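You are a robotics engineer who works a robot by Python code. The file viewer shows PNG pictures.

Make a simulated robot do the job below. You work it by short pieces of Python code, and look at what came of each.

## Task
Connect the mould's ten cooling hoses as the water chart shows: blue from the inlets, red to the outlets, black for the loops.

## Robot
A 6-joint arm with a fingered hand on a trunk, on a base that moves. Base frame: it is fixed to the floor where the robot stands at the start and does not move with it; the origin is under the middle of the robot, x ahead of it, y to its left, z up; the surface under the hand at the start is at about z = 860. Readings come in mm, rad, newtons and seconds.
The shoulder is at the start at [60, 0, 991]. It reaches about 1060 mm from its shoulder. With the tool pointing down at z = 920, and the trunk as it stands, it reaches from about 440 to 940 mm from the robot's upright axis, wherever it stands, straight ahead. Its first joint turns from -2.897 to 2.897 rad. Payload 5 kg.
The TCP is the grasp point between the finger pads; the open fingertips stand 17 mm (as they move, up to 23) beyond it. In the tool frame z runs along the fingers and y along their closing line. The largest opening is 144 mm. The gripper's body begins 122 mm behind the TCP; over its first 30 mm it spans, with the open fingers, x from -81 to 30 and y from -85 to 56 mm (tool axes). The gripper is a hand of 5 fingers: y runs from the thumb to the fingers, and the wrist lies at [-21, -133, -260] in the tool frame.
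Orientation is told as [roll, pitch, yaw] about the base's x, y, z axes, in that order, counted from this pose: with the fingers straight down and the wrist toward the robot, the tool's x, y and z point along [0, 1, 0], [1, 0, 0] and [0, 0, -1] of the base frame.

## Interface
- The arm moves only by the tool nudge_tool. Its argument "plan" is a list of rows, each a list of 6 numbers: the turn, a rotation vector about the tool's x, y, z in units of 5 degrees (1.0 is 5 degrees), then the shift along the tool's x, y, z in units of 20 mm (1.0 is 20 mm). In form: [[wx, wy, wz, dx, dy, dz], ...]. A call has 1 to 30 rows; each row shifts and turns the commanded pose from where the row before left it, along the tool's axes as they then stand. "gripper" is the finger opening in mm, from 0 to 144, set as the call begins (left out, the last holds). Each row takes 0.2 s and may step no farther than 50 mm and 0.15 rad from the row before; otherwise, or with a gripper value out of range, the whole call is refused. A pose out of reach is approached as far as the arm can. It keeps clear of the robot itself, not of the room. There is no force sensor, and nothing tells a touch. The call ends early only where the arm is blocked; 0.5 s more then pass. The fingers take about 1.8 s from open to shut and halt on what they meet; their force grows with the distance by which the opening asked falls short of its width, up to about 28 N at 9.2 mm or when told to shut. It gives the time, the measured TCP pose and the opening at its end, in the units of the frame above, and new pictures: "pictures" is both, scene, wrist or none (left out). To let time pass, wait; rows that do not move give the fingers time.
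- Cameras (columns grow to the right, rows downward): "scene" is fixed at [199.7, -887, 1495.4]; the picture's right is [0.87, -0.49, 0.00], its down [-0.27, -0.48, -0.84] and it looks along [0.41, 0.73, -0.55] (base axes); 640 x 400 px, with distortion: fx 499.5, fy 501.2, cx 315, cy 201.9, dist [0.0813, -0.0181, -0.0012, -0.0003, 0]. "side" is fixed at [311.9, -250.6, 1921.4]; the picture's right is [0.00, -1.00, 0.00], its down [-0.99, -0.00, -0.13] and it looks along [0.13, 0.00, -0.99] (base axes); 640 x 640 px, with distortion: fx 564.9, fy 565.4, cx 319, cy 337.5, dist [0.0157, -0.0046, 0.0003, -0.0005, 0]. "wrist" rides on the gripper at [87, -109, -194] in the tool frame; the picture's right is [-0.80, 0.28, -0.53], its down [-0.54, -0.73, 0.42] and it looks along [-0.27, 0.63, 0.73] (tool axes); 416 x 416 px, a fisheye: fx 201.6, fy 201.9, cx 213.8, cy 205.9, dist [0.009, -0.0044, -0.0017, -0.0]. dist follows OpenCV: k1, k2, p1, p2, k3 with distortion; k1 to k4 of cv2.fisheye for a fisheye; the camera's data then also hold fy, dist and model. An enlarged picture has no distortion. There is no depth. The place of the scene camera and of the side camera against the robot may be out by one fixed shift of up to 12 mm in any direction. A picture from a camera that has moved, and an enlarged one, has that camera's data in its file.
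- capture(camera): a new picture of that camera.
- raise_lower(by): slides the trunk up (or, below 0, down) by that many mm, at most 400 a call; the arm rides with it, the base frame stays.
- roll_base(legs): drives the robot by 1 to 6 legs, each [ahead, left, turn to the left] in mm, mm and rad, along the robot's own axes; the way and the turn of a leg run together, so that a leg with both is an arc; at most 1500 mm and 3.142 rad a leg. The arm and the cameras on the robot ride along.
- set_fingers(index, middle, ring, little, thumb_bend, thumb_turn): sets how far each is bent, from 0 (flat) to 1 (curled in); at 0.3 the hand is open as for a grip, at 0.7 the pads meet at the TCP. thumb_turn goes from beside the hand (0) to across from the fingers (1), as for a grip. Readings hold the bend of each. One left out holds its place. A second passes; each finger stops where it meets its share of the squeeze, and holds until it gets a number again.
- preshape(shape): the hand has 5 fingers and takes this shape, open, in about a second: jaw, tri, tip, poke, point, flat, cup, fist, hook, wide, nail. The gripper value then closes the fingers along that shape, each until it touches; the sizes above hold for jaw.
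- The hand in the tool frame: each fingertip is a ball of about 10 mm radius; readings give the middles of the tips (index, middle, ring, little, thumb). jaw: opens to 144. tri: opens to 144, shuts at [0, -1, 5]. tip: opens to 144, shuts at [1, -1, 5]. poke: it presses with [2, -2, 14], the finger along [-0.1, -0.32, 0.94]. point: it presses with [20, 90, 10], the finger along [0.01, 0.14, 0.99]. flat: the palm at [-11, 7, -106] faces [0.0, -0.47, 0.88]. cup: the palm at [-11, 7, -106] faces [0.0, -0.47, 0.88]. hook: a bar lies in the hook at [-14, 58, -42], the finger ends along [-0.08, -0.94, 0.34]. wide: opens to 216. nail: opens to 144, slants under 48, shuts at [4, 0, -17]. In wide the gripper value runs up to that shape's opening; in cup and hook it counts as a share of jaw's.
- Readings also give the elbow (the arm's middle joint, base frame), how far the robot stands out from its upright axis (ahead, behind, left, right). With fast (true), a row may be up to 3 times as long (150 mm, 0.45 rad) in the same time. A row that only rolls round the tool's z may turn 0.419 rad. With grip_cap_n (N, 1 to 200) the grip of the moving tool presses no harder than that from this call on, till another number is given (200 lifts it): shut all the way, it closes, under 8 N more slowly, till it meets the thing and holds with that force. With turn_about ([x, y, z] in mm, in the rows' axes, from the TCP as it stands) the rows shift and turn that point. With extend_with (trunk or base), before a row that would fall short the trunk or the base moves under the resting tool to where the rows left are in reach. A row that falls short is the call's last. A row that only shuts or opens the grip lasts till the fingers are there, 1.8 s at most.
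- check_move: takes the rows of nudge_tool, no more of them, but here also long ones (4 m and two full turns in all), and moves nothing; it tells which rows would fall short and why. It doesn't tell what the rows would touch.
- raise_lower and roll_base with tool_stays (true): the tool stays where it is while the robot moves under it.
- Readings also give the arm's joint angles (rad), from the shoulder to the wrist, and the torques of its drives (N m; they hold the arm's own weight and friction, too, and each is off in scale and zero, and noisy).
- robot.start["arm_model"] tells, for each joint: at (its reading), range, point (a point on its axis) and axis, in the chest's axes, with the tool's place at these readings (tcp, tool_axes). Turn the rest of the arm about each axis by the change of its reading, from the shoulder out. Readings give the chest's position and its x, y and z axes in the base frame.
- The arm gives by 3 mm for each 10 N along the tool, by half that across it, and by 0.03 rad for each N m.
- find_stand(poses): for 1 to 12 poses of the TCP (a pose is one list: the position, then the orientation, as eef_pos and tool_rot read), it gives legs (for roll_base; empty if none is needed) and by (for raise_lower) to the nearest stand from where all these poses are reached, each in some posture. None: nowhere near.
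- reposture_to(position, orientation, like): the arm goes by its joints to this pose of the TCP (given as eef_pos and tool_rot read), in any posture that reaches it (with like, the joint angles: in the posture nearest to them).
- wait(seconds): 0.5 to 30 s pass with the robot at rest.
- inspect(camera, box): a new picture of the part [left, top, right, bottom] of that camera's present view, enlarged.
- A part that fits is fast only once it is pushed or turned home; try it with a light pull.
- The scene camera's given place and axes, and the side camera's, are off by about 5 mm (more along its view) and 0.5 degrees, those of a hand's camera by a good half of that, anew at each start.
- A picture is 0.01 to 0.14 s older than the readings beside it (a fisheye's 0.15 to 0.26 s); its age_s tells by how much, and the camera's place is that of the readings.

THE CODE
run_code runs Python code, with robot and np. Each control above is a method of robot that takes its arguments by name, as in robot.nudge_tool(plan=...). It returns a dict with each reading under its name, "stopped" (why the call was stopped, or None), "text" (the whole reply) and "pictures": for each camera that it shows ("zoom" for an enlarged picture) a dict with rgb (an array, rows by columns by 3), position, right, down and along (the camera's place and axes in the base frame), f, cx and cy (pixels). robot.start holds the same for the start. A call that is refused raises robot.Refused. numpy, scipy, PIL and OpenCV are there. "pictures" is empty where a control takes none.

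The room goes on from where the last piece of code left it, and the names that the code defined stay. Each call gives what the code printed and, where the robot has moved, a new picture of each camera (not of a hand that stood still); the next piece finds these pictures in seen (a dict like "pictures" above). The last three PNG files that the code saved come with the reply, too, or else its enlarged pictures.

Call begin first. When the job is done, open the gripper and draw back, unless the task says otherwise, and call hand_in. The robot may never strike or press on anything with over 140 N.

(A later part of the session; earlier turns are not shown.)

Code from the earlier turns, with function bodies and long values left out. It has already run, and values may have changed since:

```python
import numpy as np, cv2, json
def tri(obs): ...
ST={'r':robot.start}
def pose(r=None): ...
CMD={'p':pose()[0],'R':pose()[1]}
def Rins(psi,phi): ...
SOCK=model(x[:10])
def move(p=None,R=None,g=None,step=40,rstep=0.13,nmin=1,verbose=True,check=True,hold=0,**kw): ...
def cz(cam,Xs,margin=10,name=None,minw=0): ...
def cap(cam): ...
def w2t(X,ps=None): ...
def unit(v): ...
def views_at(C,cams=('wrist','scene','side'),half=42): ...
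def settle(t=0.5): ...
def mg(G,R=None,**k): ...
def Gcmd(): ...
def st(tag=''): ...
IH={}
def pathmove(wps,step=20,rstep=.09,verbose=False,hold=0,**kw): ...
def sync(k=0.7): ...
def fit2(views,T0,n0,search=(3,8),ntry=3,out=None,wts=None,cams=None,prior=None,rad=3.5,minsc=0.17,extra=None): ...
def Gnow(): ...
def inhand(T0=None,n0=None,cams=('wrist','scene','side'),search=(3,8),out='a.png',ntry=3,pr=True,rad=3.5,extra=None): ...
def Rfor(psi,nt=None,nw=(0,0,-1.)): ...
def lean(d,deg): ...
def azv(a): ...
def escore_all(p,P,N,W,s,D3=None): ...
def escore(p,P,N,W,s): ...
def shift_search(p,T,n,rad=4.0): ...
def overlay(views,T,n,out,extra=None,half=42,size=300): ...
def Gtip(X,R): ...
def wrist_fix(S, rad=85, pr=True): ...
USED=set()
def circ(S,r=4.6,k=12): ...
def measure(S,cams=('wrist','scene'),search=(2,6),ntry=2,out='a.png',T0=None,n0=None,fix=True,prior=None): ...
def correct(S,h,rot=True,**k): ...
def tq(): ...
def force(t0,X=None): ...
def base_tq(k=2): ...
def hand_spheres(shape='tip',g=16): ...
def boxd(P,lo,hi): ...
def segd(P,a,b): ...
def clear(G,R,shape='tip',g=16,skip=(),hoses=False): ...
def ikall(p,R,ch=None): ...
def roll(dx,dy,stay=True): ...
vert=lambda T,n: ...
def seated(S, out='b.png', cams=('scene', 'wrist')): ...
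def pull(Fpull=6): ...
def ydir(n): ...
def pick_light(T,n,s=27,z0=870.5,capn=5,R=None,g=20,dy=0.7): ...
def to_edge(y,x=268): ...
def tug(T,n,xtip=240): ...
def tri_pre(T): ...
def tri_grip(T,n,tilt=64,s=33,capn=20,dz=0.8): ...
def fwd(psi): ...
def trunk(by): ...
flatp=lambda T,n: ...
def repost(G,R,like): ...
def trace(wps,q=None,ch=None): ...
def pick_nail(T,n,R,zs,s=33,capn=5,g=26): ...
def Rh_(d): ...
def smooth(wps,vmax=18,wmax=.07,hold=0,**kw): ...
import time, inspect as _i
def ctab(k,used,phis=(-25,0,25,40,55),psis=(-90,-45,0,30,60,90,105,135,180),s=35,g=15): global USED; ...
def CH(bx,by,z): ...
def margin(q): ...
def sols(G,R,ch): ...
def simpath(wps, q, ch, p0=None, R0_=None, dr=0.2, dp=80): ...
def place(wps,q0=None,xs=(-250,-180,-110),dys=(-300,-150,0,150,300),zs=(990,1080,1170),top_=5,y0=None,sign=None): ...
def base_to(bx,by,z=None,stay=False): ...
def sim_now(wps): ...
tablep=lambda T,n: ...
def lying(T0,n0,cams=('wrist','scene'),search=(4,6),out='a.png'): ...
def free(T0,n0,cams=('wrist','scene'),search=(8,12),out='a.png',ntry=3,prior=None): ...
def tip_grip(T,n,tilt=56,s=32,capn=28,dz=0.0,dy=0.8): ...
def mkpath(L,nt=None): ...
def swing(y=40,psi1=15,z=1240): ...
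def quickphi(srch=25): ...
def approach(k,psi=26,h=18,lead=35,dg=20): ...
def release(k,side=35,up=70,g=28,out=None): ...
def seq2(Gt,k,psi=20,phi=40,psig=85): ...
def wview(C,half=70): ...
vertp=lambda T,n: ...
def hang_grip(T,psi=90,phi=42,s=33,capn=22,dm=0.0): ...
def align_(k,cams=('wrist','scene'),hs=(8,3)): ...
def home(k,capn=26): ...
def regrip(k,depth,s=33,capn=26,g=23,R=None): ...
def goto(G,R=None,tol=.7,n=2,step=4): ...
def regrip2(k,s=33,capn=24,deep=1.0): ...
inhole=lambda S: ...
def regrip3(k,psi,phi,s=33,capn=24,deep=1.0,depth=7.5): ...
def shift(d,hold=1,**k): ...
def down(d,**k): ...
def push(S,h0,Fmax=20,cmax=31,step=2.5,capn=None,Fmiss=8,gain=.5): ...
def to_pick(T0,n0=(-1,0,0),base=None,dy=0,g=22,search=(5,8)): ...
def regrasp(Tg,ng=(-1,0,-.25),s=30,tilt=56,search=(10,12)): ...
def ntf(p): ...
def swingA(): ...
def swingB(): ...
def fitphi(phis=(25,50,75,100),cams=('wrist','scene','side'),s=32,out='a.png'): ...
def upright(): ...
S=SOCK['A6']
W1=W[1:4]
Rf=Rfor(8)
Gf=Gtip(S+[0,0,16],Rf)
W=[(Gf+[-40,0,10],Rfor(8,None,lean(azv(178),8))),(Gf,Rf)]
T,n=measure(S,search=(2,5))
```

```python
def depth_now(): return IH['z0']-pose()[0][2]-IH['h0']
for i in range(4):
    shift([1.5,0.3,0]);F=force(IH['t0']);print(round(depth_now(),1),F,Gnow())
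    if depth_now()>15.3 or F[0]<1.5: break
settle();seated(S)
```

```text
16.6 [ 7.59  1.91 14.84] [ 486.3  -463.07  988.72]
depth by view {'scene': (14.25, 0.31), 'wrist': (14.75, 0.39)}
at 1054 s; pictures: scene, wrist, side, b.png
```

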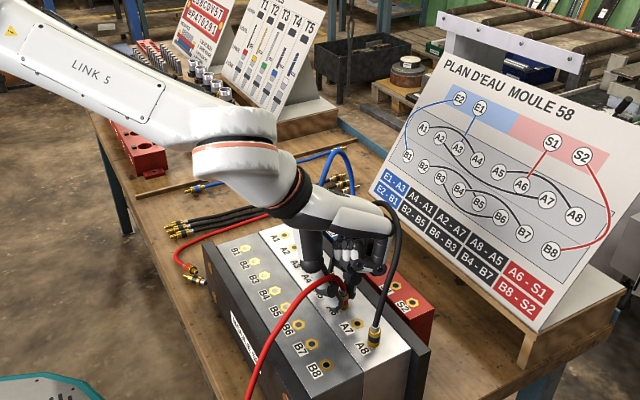

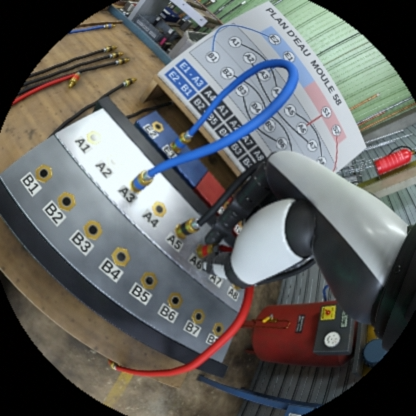

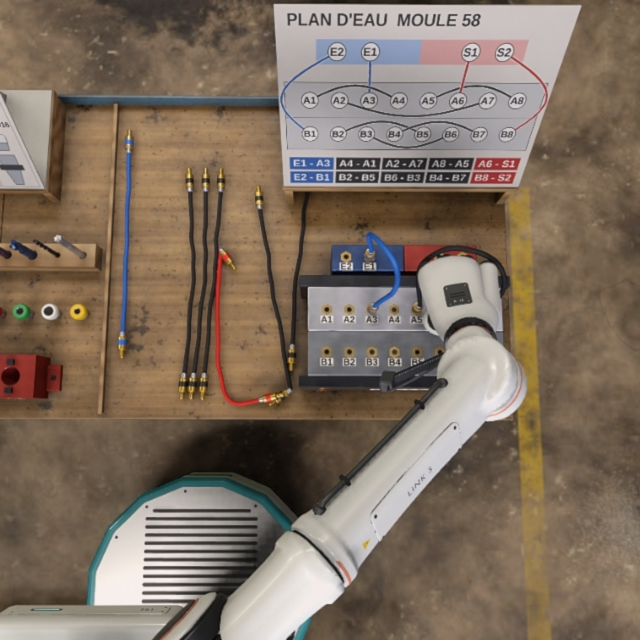

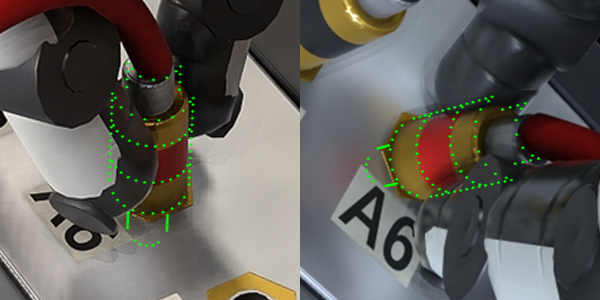

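```python
shift([3,0,0]);ok=pull();print(ok)
def release(k,side=35,up=70,g=28,last=(30,80)):
    move(g=g,verbose=False,hold=3,grip_cap_n=200);USED.add(k);settle();CMD['p'],CMD['R']=pose();R=CMD['R'];m=unit(np.cross(R[:,1],[0,0,-1.]));G=Gcmd()
    pathmove([(G+m*side*.5+[0,0,16],None),(G+m*side+[0,0,up],None),(G+m*side+[-last[0],0,up+last[1]],None)],step=12);settle()
if ok:
    release('A6',side=28,up=90,last=(40,120));seated(S);p=cz('scene',[[300,-250,900],[600,-250,1150],[300,-560,800],[600,-560,1100]],10,'a.png')
```

```text
pull 0.2 F10 | 0.4 F9 | 0.5 F6 | 0.8 F3 | 1.0 F0 | 1.2 F-2 | 0.7 F-6 | 0.9 F-8
True
depth by view {'scene': (15.5, 0.67), 'wrist': (15.25, 0.53)}
at 1067 s; pictures: scene, wrist, side, b.png, a.png
```

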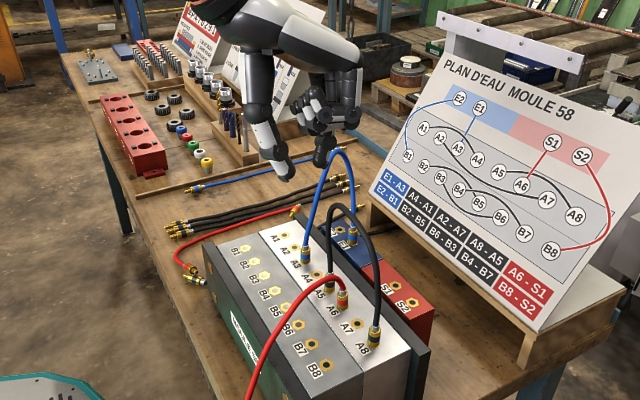

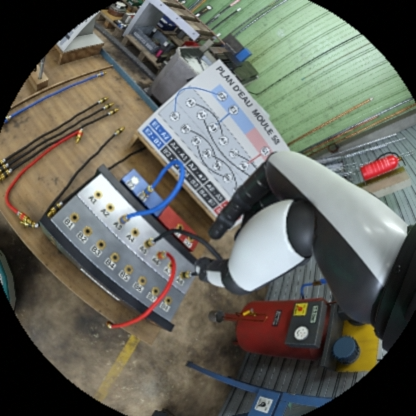

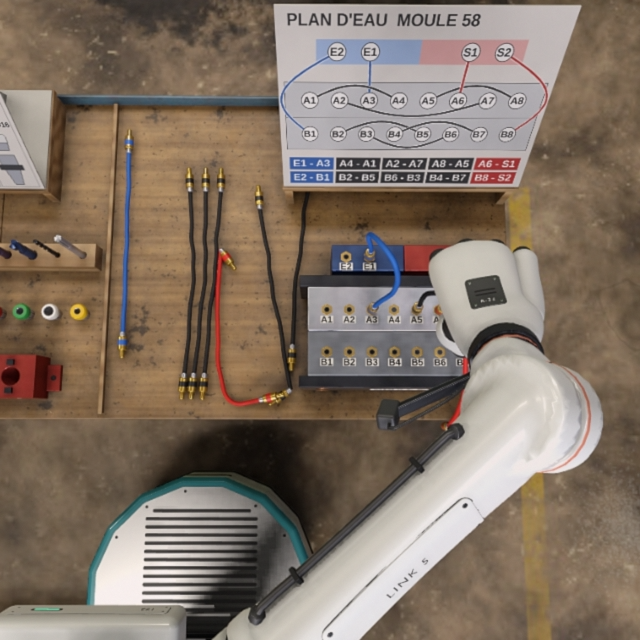

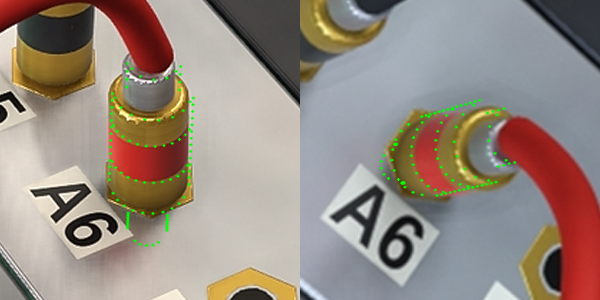

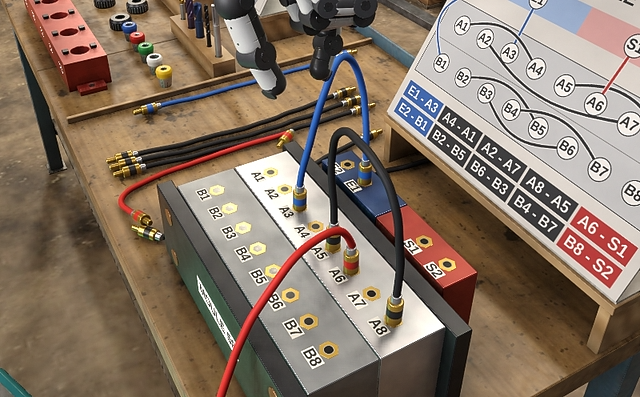

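```python
def to_front(y):
    G=Gcmd();W=[([360,(G[1]+y+70)/2,max(G[2],1180)],Rins(50,25)),([270,y+70,1130],Rins(70,38)),([235,y+60,950],Rins(75,40))]
    assert sim_now(W);smooth(W,vmax=35,wmax=.1);settle();sync()
base_to(-245,-60,1175,True)
to_front(-510)
p=cz('side',[[200,-420,820],[330,-600,820]],2,'a.png');p=cz('wrist',[[290,-420,780],[290,-600,780],[290,-420,900],[290,-600,900]],5,'b.png')
```

```text
base [-245.8, -54.5, -0.001] None [0.625, 0.503, 0.0, 1.148, -2.473, -1.107, 2.475]
chest [-245.5, -58.1, 1170.1] G [ 442.52 -432.46 1200.18] q [ 0.62  0.5   1.15 -2.47 -1.11  2.48]
sim margin 0.53 s6 1.12 [ 1.11  0.59  1.81 -1.74 -1.4   0.26]
at 1076 s; pictures: scene, wrist, side, a.png, b.png
```

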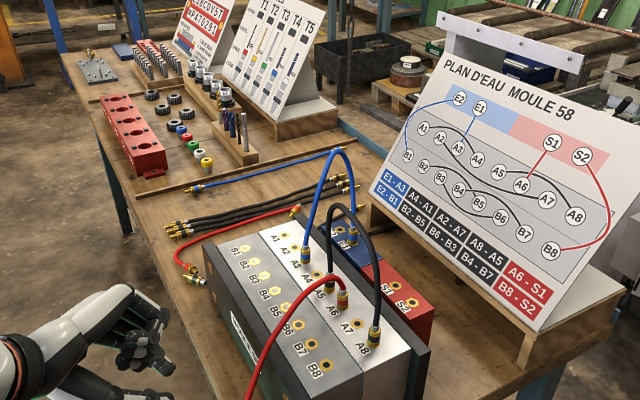

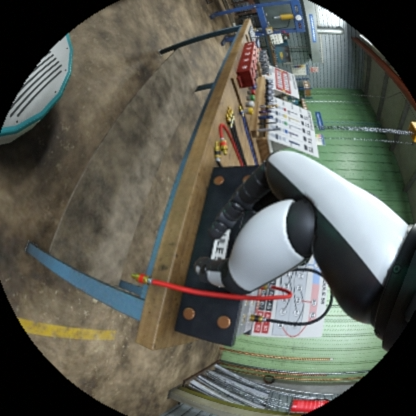

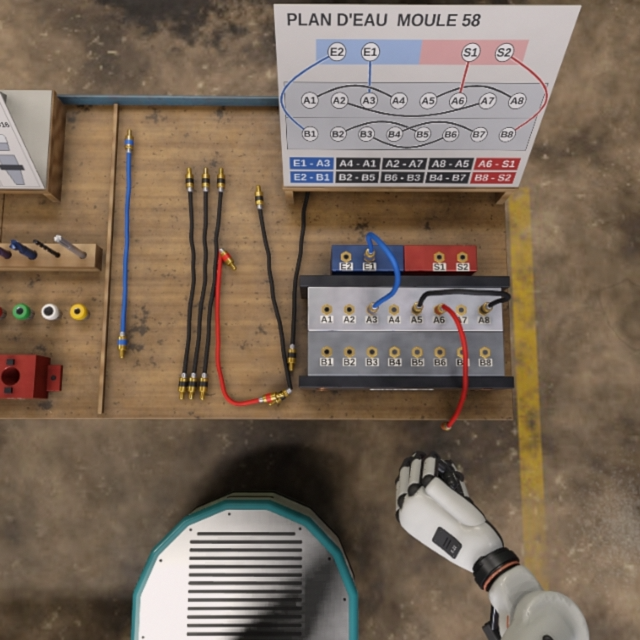

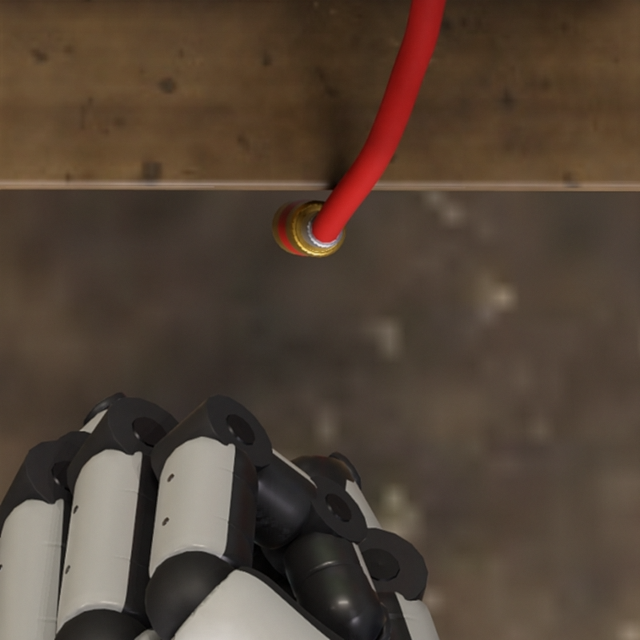

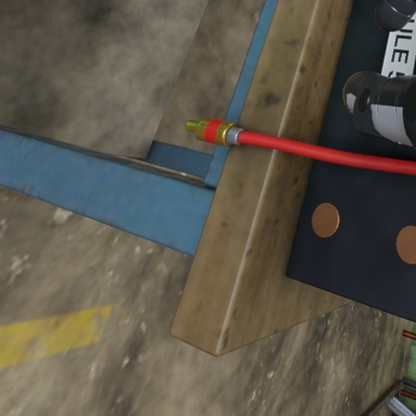

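```python
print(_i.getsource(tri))
def locate_tail(uv_side,uv_wrist):
    ps=cap('side');pw=cap('wrist');C=tri([ps,pw],[uv_side,uv_wrist]);C=np.array(C[0] if isinstance(C,tuple) else C);print('coarse',C)
    vs=views_at(C,('side',),half=45)[0];v0=wview(C,50);G=C+[0,0,9]
    W=[(G-70*Rins(90,42)[:,2]+[-10,45,0],Rins(70,40)),(G-60*Rins(90,42)[:,2]+[-5,-10,0],Rins(100,40)),(G,Rins(90,42))];assert sim_now(W)
    smooth(W[:1],vmax=30,wmax=.1);v1=wview(C,50);smooth(W[1:2],vmax=30,wmax=.1);v2=wview(C,50)
    T,n,sc=fit2([v1,v2],C-[0,0,24],[0,0,-1],search=(7,4),ntry=4,prior=vertp,wts=[1,1]);print('wrist only',T,n,sc)
    T,n,sc=fit2([v1,v2,vs],T,n,search=(1,2),ntry=1,out='a.png',prior=vertp,wts=[1,1,1]);print('with side',T,n,sc)
    return T,n
T,n=locate_tail([446.5,427],[142,280])
```

```text
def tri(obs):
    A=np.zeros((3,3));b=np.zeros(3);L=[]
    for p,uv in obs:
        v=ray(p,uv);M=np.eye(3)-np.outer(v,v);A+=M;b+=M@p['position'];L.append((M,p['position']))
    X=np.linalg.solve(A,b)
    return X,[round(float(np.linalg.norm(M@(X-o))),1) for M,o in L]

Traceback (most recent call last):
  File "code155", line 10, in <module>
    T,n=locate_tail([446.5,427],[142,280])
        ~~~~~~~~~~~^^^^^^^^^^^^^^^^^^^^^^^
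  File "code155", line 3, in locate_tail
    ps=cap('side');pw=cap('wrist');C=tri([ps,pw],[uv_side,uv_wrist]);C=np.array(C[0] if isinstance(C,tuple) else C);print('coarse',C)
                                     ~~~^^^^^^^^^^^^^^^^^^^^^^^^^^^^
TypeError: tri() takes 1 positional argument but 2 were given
at 1076 s; pictures: none, as the robot has not moved
```

```python
def locate_tail(uv_side=None,uv_wrist=None,C=None,psi=90,phi=42):
    if C is None:
        ps=cap('side');pw=cap('wrist');C,e=tri([(ps,uv_side),(pw,uv_wrist)]);print('coarse',C,e)
    vs=views_at(C,('side',),half=45)[0];G=C+[0,0,9];Rg=Rins(psi,phi)
    W=[(G-70*Rg[:,2]+[-10,45,0],Rins(psi-20,40)),(G-60*Rg[:,2]+[-5,-10,0],Rins(psi+10,40)),(G,Rg)];assert sim_now(W)
    smooth(W[:1],vmax=30,wmax=.1);v1=wview(C,50);smooth(W[1:2],vmax=30,wmax=.1);v2=wview(C,50)
    T,n,sc=fit2([v1,v2],C-[0,0,24],[0,0,-1],search=(7,4),ntry=4,prior=vertp,wts=[1,1]);print('wrist only',T,n,sc)
    T,n,sc=fit2([v1,v2,vs],T,n,search=(1,2),ntry=1,out='a.png',prior=vertp,wts=[1,1,1]);print('with side',T,n,sc);IH['sc']=sc[0]
    return T,n
T,n=locate_tail([446.5,427],[142,280])
```

```text
coarse [ 289.4  -505.53  819.45] [0.4, 0.4]
sim margin 0.74 s6 1.27 [ 1.07  1.11  1.22 -1.77 -1.62  0.27]
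wrist only [ 291.95 -503.6   790.23] [ 0.  0. -1.] ([0.55, 0.56], [0.3, 0.3])
with side [ 291.57 -504.41  790.75] [ 0.  0. -1.] ([0.54, 0.56, 0.36], [0.9, 0.5, 1.3])
at 1081 s; pictures: scene, wrist, side, a.png
```

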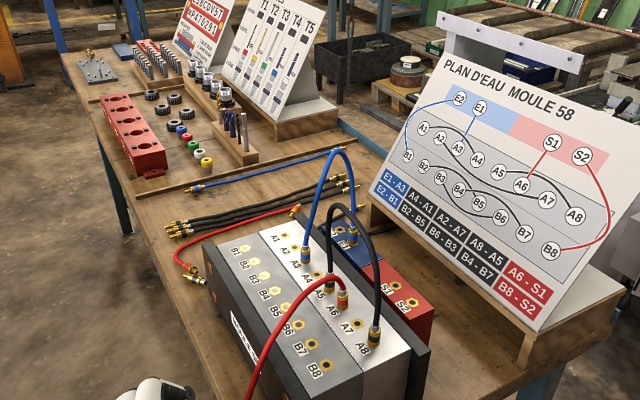

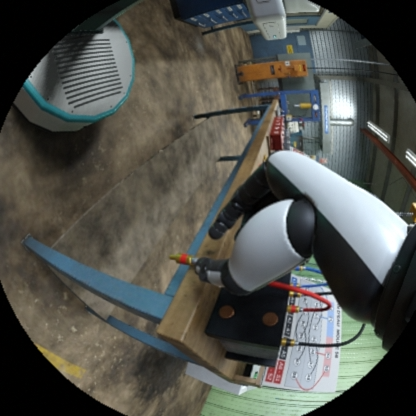

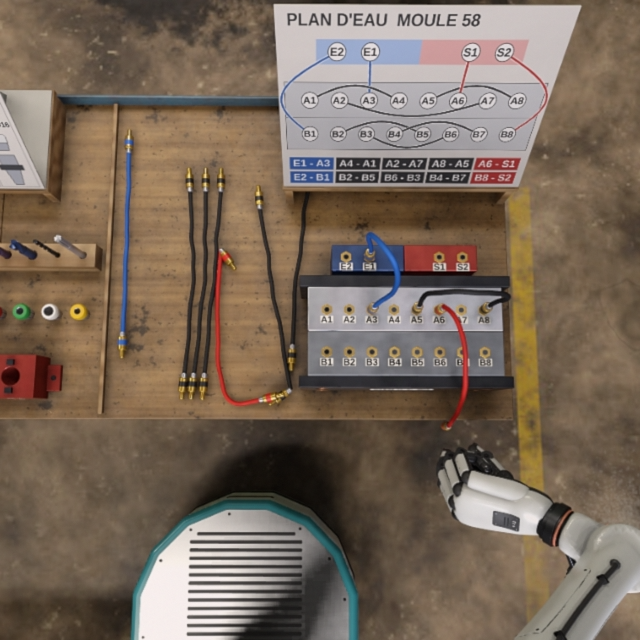

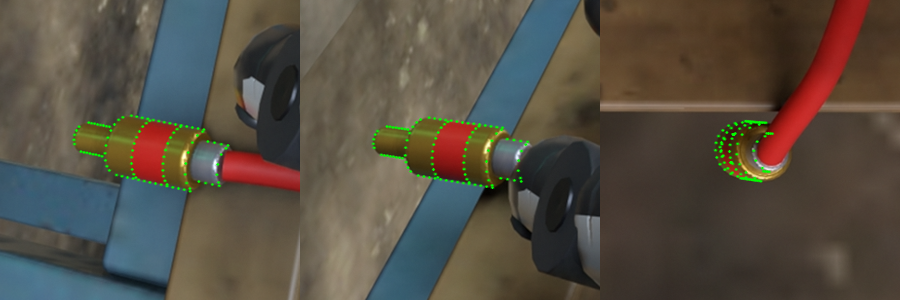

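```python
def hang_grip(T,psi=90,phi=42,s=33,capn=20,dm=-1.5):
    R=Rins(psi,phi);m=unit(np.cross(R[:,1],[0,0,-1.]));G=T+[0,0,s]+R[:,1]*0.8+m*dm
    print('clear',clear(G,R,'tip',28))
    pathmove([(G+m*35+[0,0,12],R)],step=20,gripper=27,hold=1,grip_cap_n=200);sync(.6);mg(G+m*14+[0,0,2],R,verbose=False,step=10,hold=1)
    print('err',goto(G,R,tol=.9,n=2,step=5))
    IH['T']=w2t(T);IH['n']=np.array([0,0,-1.])@pose()[1]
    move(g=0,verbose=False,hold=2,grip_cap_n=6);w=ST['r']['grip_width'];move(g=0,verbose=False,hold=2,grip_cap_n=capn)
    f=ST['r']['fingertips'];print('w',w,ST['r']['grip_width'],f[0],f[4]);return ST['r']['grip_width']>6
def lift_tail(y1=None,x=300):
    G=Gcmd();y1=G[1]+30 if y1 is None else y1
    W=[(G+[-18,0,10],None),([min(275,G[0]-15),G[1],930],None),([x,y1,1060],Rins(62,42))]
    assert sim_now(W);smooth(W,vmax=25,wmax=.08);settle();inhand(search=(3,8),ntry=3,cams=('wrist','scene'));st()
if hang_grip(T): lift_tail()
```

```text
clear {'table': -2, 'mould': 53, 'A6': 186}
err [ 3.74 -0.25 -0.64]
w 5.7 9.1 [0.9, 14.1, 6.3] [3.2, -16.2, 4.4]
sim margin 0.78 s6 1.26 [ 1.02  0.41  1.78 -1.68 -1.26  0.5 ]
tip [ 298.36 -470.62 1025.74] n [ 0.03 -0.02 -1.  ] ([0.52, 0.22], [0.2, 0.5]) | tool T [24.48  2.27 28.5 ] n [ 0.64 -0.01  0.77] phi 40.0 s 32.4 off [ 2.39  3.85 -1.98] w 7.5
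 G [ 298.45 -474.86 1058.25] cmd [ 300.   -472.06 1060.  ] w 7.5 f [ 0.9 14.1  6.3] [  1.6 -16.9   5. ] tq [  1.31 -25.04 -14.72   2.3    0.07  -0.29]
at 1093 s; pictures: scene, wrist, side, a.png
```

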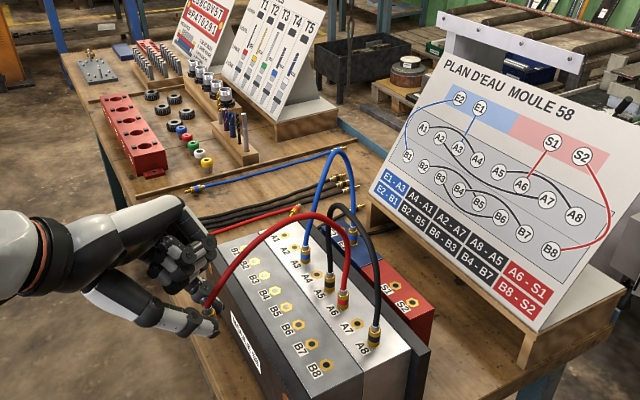

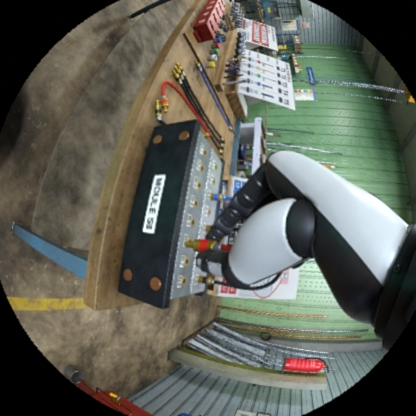

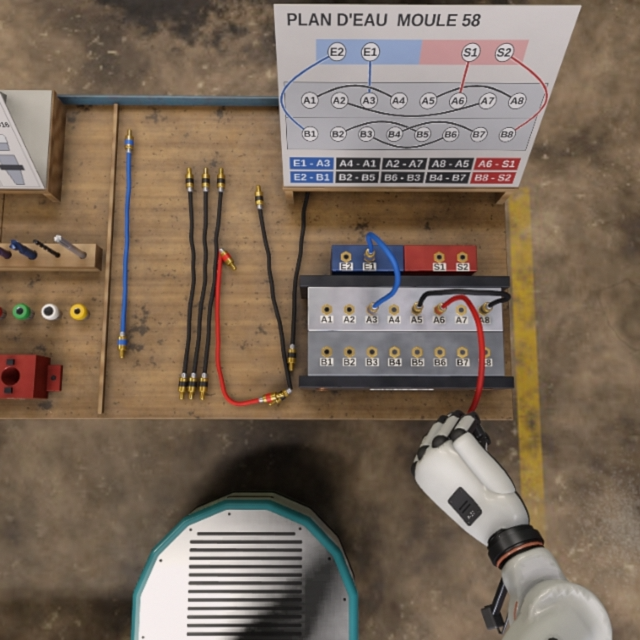

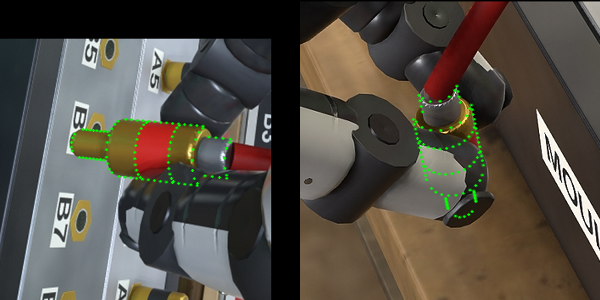

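```python
base_to(-130,60,1175,True)
W=[([370,-470,1110],Rins(25,40))];assert sim_now(W);smooth(W,vmax=22,wmax=.07);settle();inhand(search=(3,8),ntry=3,cams=('wrist','scene'));st()
```

```text
base [-132.8, 58.6, -0.001] None [1.29, 0.565, 0.0, 1.546, -1.7, -1.567, 0.565]
chest [-131.6, 56.8, 1172.2] G [ 298.8 -473.5 1058.2] q [ 1.29  0.56  1.55 -1.7  -1.57  0.56]
sim margin 0.69 s6 0.75 [ 1.05  0.29  1.81 -1.79 -0.75  0.78]
tip [ 368.92 -465.62 1076.55] n [-0.01 -0.   -1.  ] ([0.43, 0.42], [0.0, 0.1]) | tool T [25.68  0.92 28.51] n [ 0.65 -0.01  0.76] phi 40.3 s 32.3 off [ 2.42  2.8  -2.02] w 7.4
 G [ 368.06 -469.58 1108.88] cmd [ 370. -470. 1110.] w 7.4 f [ 2.2 14.7  7.3] [  2.5 -17.8   4.5] tq [  1.52 -23.11 -17.26   1.85   0.47  -0.35]
at 1101 s; pictures: scene, wrist, side, a.png
```

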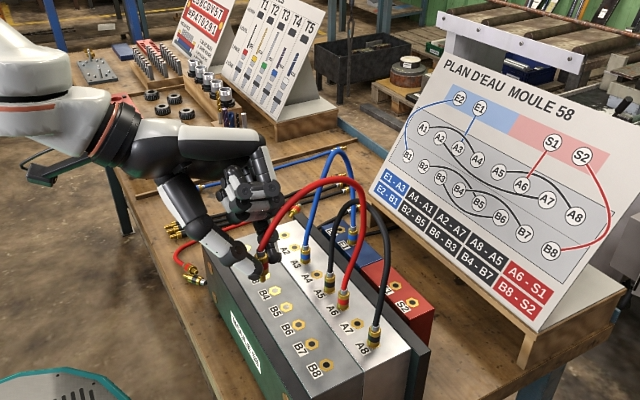

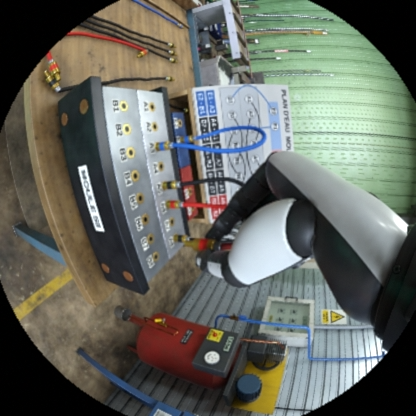

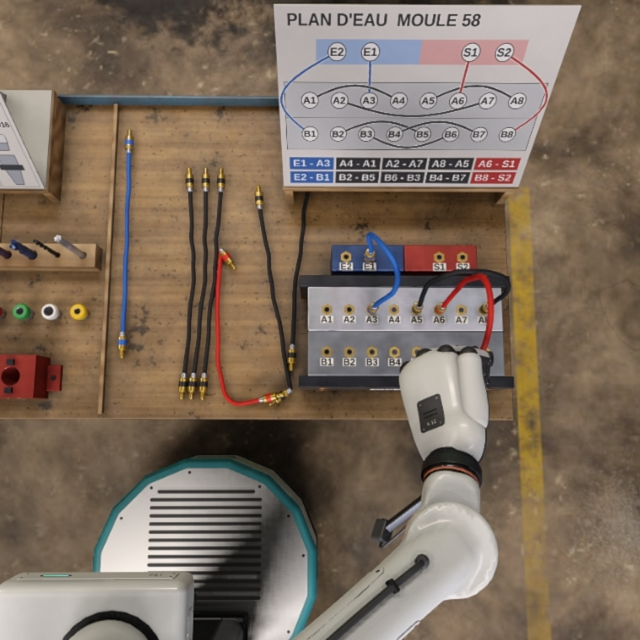

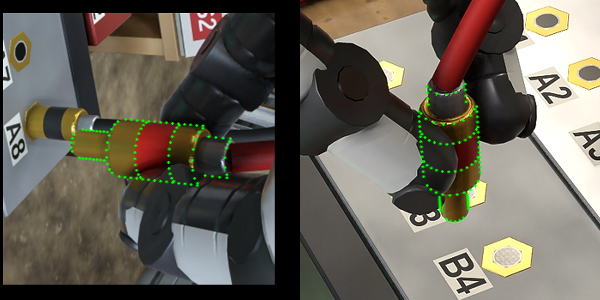

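```python
S=SOCK['S1'];Ri=Rfor(28);Gf=Gtip(S+[0,0,16],Ri)
W=[(Gcmd(),CMD['R']),([400,-465,1200],Ri),([500,-460,1225],Ri),([625,-460,1205],Ri),([630,-462,1090],Ri),(Gf+[12,0,20],Ri),(Gf,Ri),(Gf+[0,0,-32],Ri)]
print([clear(*w) for w in W]);sim_now(W)
r=place(W,xs=(-130,-80,-30),dys=(-80,0,80),zs=(1120,1175),y0=30)
```

```text
[{'mould': 126, 'A6': 130, 'A5': 135}, {'A6': 190, 'A5': 193, 'A8': 206}, {'A6': 202, 'A5': 206, 'A8': 212}, {'chart': 183, 'A6': 215, 'E1': 219}, {'manifold': 106, 'chart': 122, 'mould': 123}, {'manifold': 58, 'mould': 64, 'A6': 74}, {'manifold': 38, 'mould': 41, 'A6': 52}, {'manifold': 6, 'mould': 15, 'A6': 31}]
sim margin 0.56 s6 0.54 [ 0.78  0.79  1.34 -1.76 -0.54  0.77]
  0.66 base(-30,110,1175) m0.66 s6 0.68 [ 1.27  0.31  1.79 -1.75 -0.96  0.72] [ 0.95  0.73  1.46 -1.66 -0.68  0.61]
  0.64 base(-30,110,1120) m0.64 s6 0.72 [ 1.27  0.25  1.72 -1.83 -1.03  0.89] [ 0.95  0.65  1.44 -1.78 -0.72  0.79]
  0.61 base(-80,110,1175) m0.61 s6 0.64 [ 1.18  0.35  1.73 -1.78 -0.89  0.77] [ 0.89  0.81  1.32 -1.75 -0.64  0.74]
  0.55 base(-130,30,1175) m0.55 s6 0.50 [ 1.02  0.23  1.9  -1.76 -0.72  0.74] [ 0.75  0.75  1.44 -1.68 -0.5   0.67]
  0.52 base(-80,30,1175) m0.52 s6 0.53 [ 1.11  0.17  1.98 -1.73 -0.8   0.69] [ 0.8   0.66  1.59 -1.56 -0.53  0.51]
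at 1101 s; pictures: none, as the robot has not moved
```

```python
base_to(-75,70,None,True)
assert sim_now(W[1:]);smooth(W[1:5],vmax=18,wmax=.06);settle();inhand(search=(3,8),ntry=3,cams=('wrist','scene'));st()
p=cz('scene',[[450,-350,971],[650,-350,1200],[450,-560,971],[650,-560,1150]],10,'b.png')
```

```text
base [-70.3, 68.0, 0.008] None [1.164, 0.244, 0.0, 1.866, -1.763, -0.855, 0.733]
chest [-73.7, 68.3, 1170.3] G [ 366.9  -469.92 1108.8 ] q [ 1.17  0.24  1.87 -1.76 -0.85  0.73]
sim margin 0.60 s6 0.59 [ 0.86  0.71  1.49 -1.65 -0.59  0.62]
tip [ 628.23 -458.66 1056.3 ] n [-0.07 -0.04 -1.  ] ([0.5, 0.25], [0.1, 0.4]) | tool T [23.11 -0.68 26.42] n [ 0.64 -0.09  0.76] phi 40.0 s 30.6 off [ 3.31  3.24 -2.4 ] w 7.8
 G [ 629.41 -462.61 1087.05] cmd [ 630. -462. 1090.] w 7.8 f [ 1.  13.3  6.8] [ -0.6 -15.6   4.2] tq [  2.1  -31.7  -17.78   1.35   1.45  -0.21]
at 1111 s; pictures: scene, wrist, side, a.png, b.png
```

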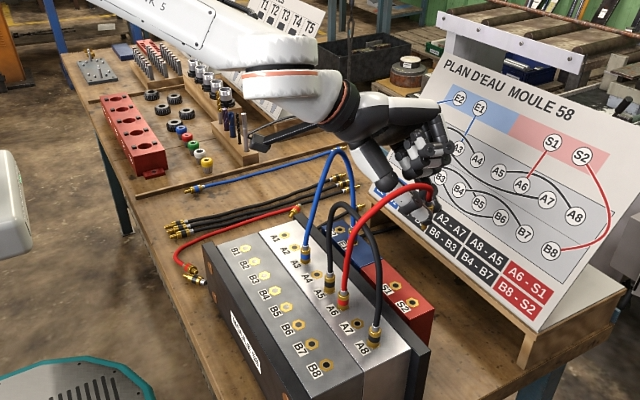

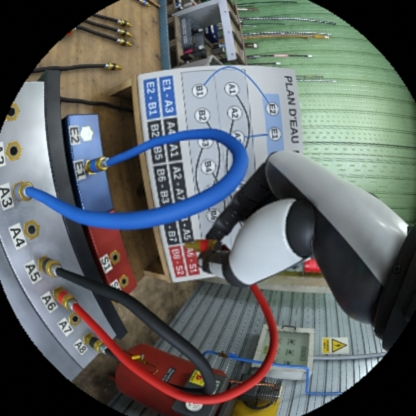

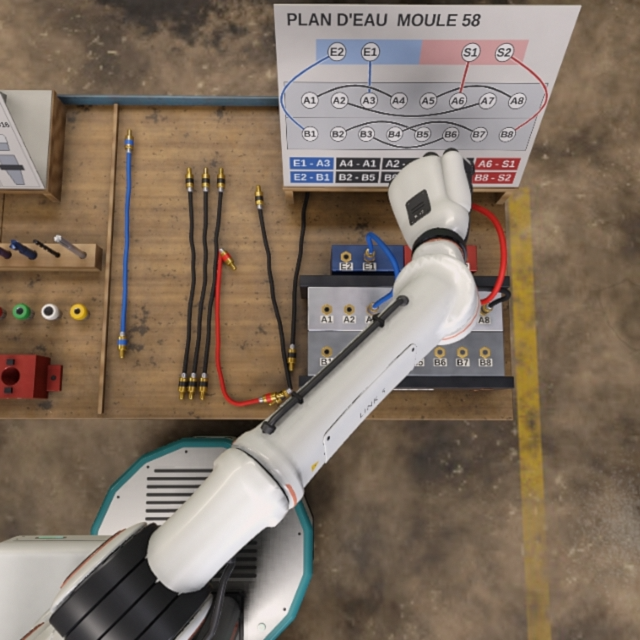

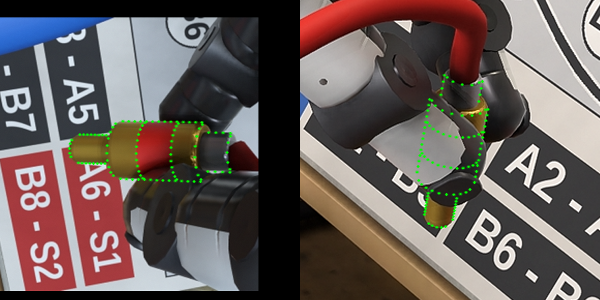

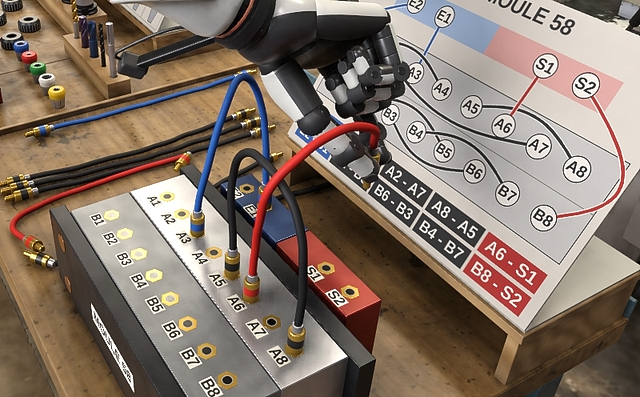

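```python
def push(S,h0,Fmax=21,cmax=34,step=2.5,capn=None,Fmiss=8):
    if capn: move(g=0,verbose=False,hold=2,grip_cap_n=capn)
    t0=base_tq();G0=Gnow();zc0=CMD['p'][2];IH['t0']=t0;IH['z0']=pose()[0][2];IH['zc0']=zc0;IH['h0']=h0;log=[];e=np.zeros(2);IH['hit']=None;ap=-9;Fp=0
    for it in range(22):
        shift([e[0],e[1],-step]);F=force(t0);c=zc0-CMD['p'][2]-h0;G=Gnow();a=G0[2]-G[2]-h0
        fl=np.linalg.norm(F[:2]);e=F[:2]/fl*min(1.0,.3*(fl-1.5)) if fl>2.5 and a>3 else np.zeros(2)
        log.append('%.1f/%.1f F(%.0f,%.0f,%.0f) xy(%.1f,%.1f) w%.1f'%(c,a,*F,*(G-G0)[:2],ST['r']['grip_width']))
        if a<4 and F[2]>Fmiss: IH['hit']='miss';break
        if F[2]>8 and (a>14.3 or (a>13 and a-ap>2.6)): IH['hit']='home';break
        if F[2]>Fmax or c>cmax-3: IH['hit']='force';break
        if ST['r']['grip_width']<.5: IH['hit']='lost';break
        step=2.5 if c<8 else (2.0 if F[2]<14 else 1.2);ap=a;Fp=F[2]
    print(' | '.join(log),IH['hit'])
Ri=Rfor(22);Gf=Gtip(S+[0,0,16],Ri);W=[(Gf+[14,0,22],Ri),(Gf,Ri)];assert sim_now(W)
smooth(W,vmax=12,wmax=.05);settle();sync();measure(S,search=(3,8),ntry=3,out='b.png')
correct(S,4,step=5,rstep=.04);settle();T,n=measure(S,search=(2,6));st()
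```

```text
sim margin 1.01 s6 0.54 [ 0.86  0.64  1.55 -1.52 -0.54  0.59]
wrist fix 1 [-0.19 -0.84  0.58] res [0.02]
tip-socket [ 0.13 -0.23 14.8 ] n [ 0.01 -0.   -1.  ] tilt 0.5 ([0.49, 0.26], [0.1, 0.1]) | tool T [23.61 -2.37 27.38] n [ 0.64 -0.08  0.77] w 6.1
wrist fix 1 [ 0.32 -0.24  0.74] res [0.02]
tip-socket [-0.96 -0.39  3.58] n [-0.01 -0.   -1.  ] tilt 0.5 ([0.49, 0.26], [0.1, 0.1]) | tool T [23.16 -2.53 26.45] n [ 0.64 -0.08  0.76] w 6.1
 G [ 581.1  -470.24 1005.98] cmd [ 582.1  -469.44 1007.97] w 6.1 f [ 1.  13.3  6.8] [ -0.6 -15.6   4.2] tq [  2.15 -30.54 -16.26   1.28  -0.1   -0.3 ]
at 1116 s; pictures: scene, wrist, side, b.png, a.png
```

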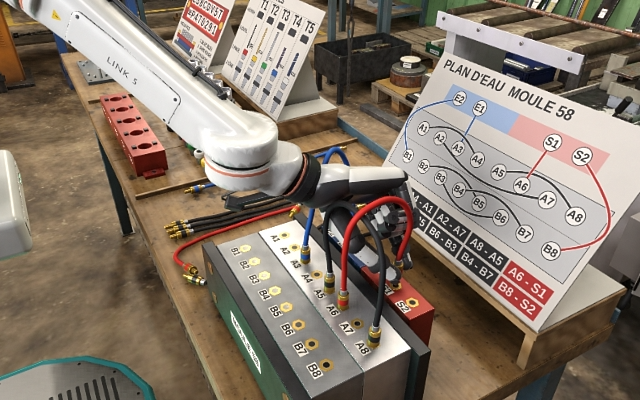

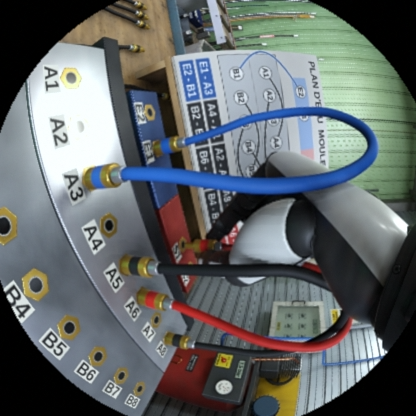

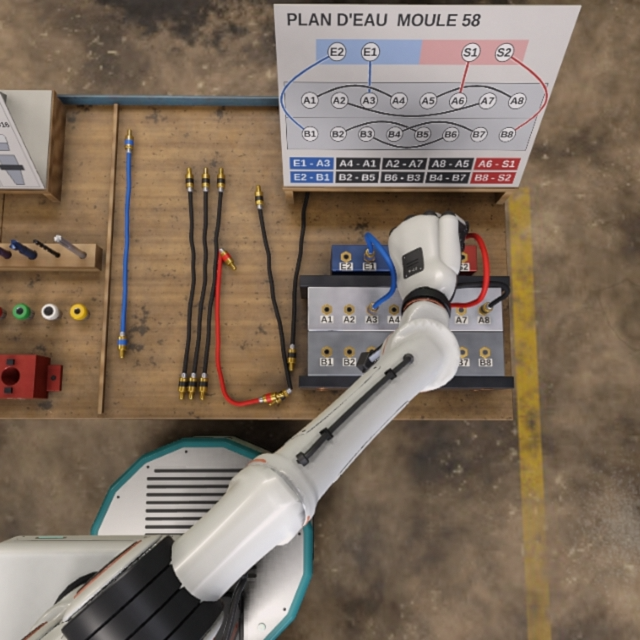

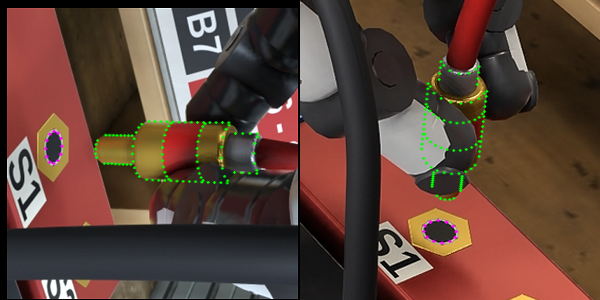

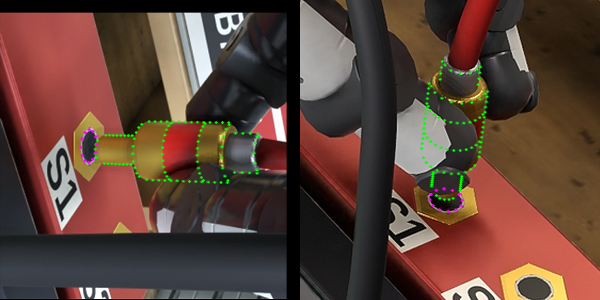

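```python
correct(S,2,rot=False);push(S,2,capn=26)
if IH['hit']=='home': ok=pull();print(ok);settle()
seated(S,cams=('wrist','scene'));st()
```

```text
0.5/-0.3 F(1,-1,-2) xy(0.3,-0.2) w7.4 | 3.0/1.1 F(2,-1,-1) xy(1.9,0.0) w7.4 | 5.5/3.8 F(2,-1,2) xy(2.5,0.8) w6.9 | 8.0/5.7 F(3,-1,4) xy(3.0,1.1) w6.6 | 10.0/5.0 F(4,-1,6) xy(2.9,1.2) w6.5 | 12.0/7.1 F(2,-1,6) xy(3.7,-0.7) w6.5 | 14.0/7.3 F(4,-2,8) xy(3.6,-0.5) w6.5 | 16.0/7.6 F(1,-0,11) xy(3.9,-1.2) w6.5 | 18.0/8.7 F(0,-0,14) xy(3.9,-0.1) w6.5 | 19.2/9.0 F(1,-1,14) xy(4.2,-0.3) w6.5 | 20.4/8.2 F(1,-1,16) xy(4.7,0.2) w6.5 | 21.6/8.4 F(2,-2,15) xy(4.8,0.0) w6.5 | 22.8/10.6 F(-1,0,18) xy(4.4,-1.3) w6.5 | 24.0/10.7 F(1,-1,18) xy(3.6,-2.2) w6.5 | 25.2/14.5 F(6,-10,11) xy(7.2,-6.5) w5.8 home
pull 0.3 F6 | 0.2 F3 | 0.7 F-0 | 1.7 F-2 | 2.0 F-4 | 3.1 F-8
True
depth by view {'wrist': (10.25, 0.27), 'scene': (15.75, 0.19)}
 G [ 585.18 -476.09  990.13] cmd [ 585.36 -470.02  988.99] w 5.2 f [3.7 8.2 4.9] [-4.  -7.4  1.1] tq [ -2.95 -28.2   -9.15   0.21  -2.54   0.54]
at 1131 s; pictures: scene, wrist, side, b.png
```

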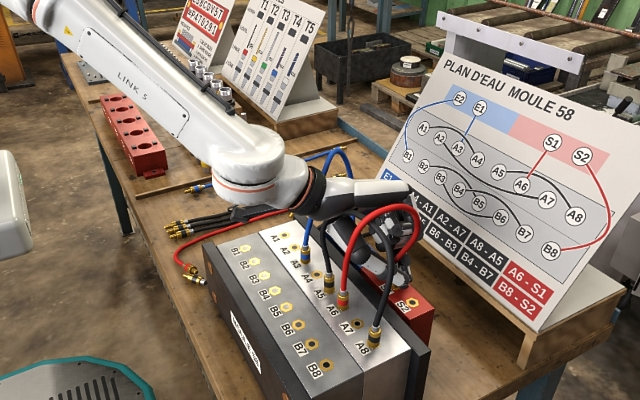

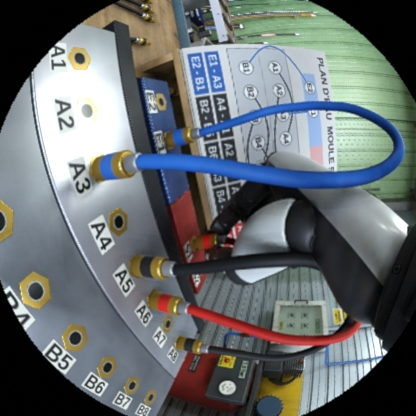

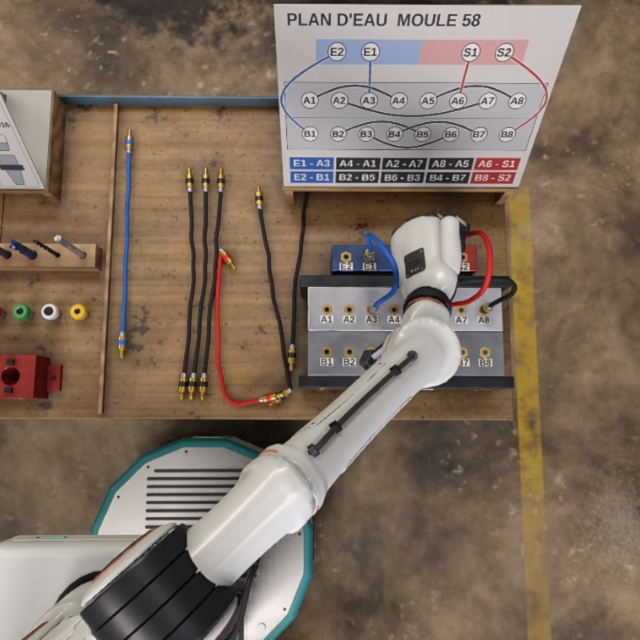

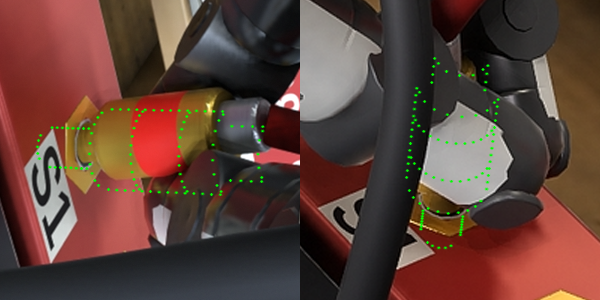

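```python
move(g=26,verbose=False,hold=4,grip_cap_n=200);settle();CMD['p'],CMD['R']=pose();st()
mg(Gcmd()+[-2,3,7],verbose=False,step=3);settle()
T,n=measure(S,search=(2,10),T0=S+[0,0,-7.5],n0=[0,0,-1],prior=inhole(S),ntry=3);st()
```

```text
G [ 583.87 -469.3   987.94] cmd [ 584.23 -469.45  988.25] w 28.1 f [ 1.  22.7  6.5] [ -0.2 -23.3   3.6] tq [  2.24 -28.65 -14.86   1.11  -0.24  -0.31]
no sockets seen by wrist
tip-socket [ 0.06 -0.13 -6.64] n [-0.08 -0.08 -0.99] tilt 6.2 ([0.48, 0.29], [0.6, 0.6]) | tool T [20.35 -3.08 26.56] n [ 0.6  -0.18  0.78] w 28.6
 G [ 581.98 -466.99  993.52] cmd [ 582.23 -466.45  995.25] w 28.6 f [ 1.  22.7  6.5] [  1.  -24.3   4.7] tq [  2.14 -30.27 -16.37   1.23  -0.23  -0.3 ]
at 1135 s; pictures: scene, wrist, side, a.png
```

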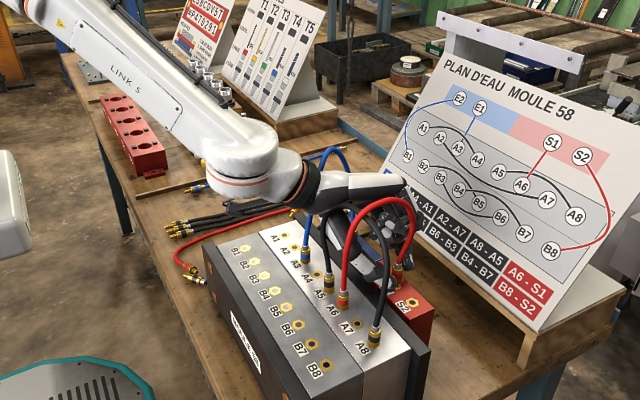

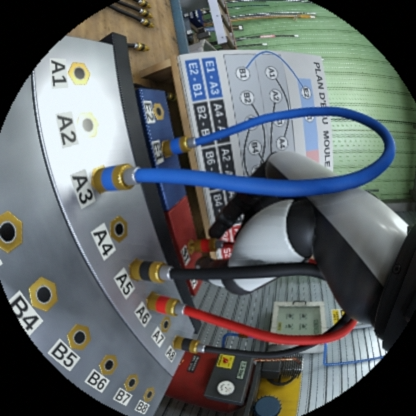

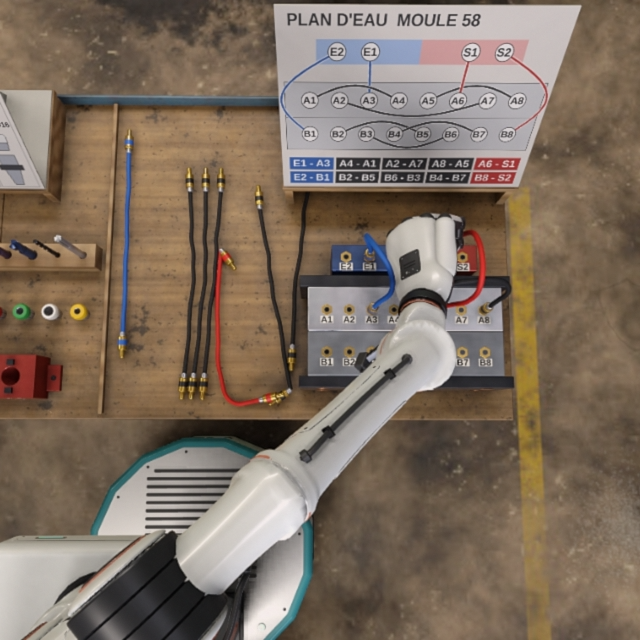

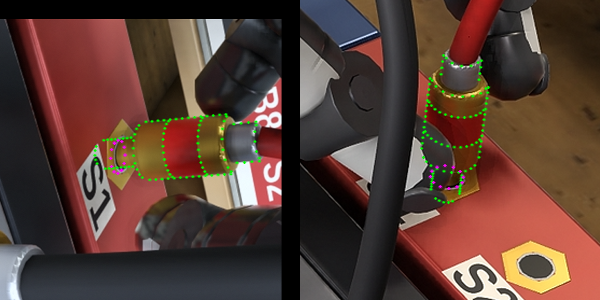

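```python
T,n=regrip3('S1',22,36,deep=0.3,depth=6.7);st()
```

```text
no sockets seen by wrist
tip-socket [ 0.04  0.35 -9.31] n [-0.1  -0.1  -0.99] tilt 7.9 ([0.45, 0.24], [0.7, 0.7]) | tool T [21.7  -1.92 34.07] n [ 0.54 -0.13  0.83] w 23.9
dm 2.0416955561357204 err [-0.47  0.68  0.71]
w 8.9 9.0 [-0.33 -0.76 -0.02]
[ 0.15  1.63 -0.63]
no sockets seen by wrist
tip-socket [-0.31  0.04 -7.07] n [-0.1  -0.02 -0.99] tilt 5.8 ([0.35, 0.27], [0.2, 0.2]) | tool T [18.51 -2.55 30.03] n [ 0.6 -0.1  0.8] w 9.5
 G [ 582.68 -464.69  995.45] cmd [ 582.8  -465.36  995.26] w 9.5 f [ 1.4 14.2  5.7] [ -0.2 -15.5   3.9] tq [  2.98 -31.9  -17.64   1.15   1.07  -0.41]
at 1144 s; pictures: scene, wrist, side, b.png, a.png
```

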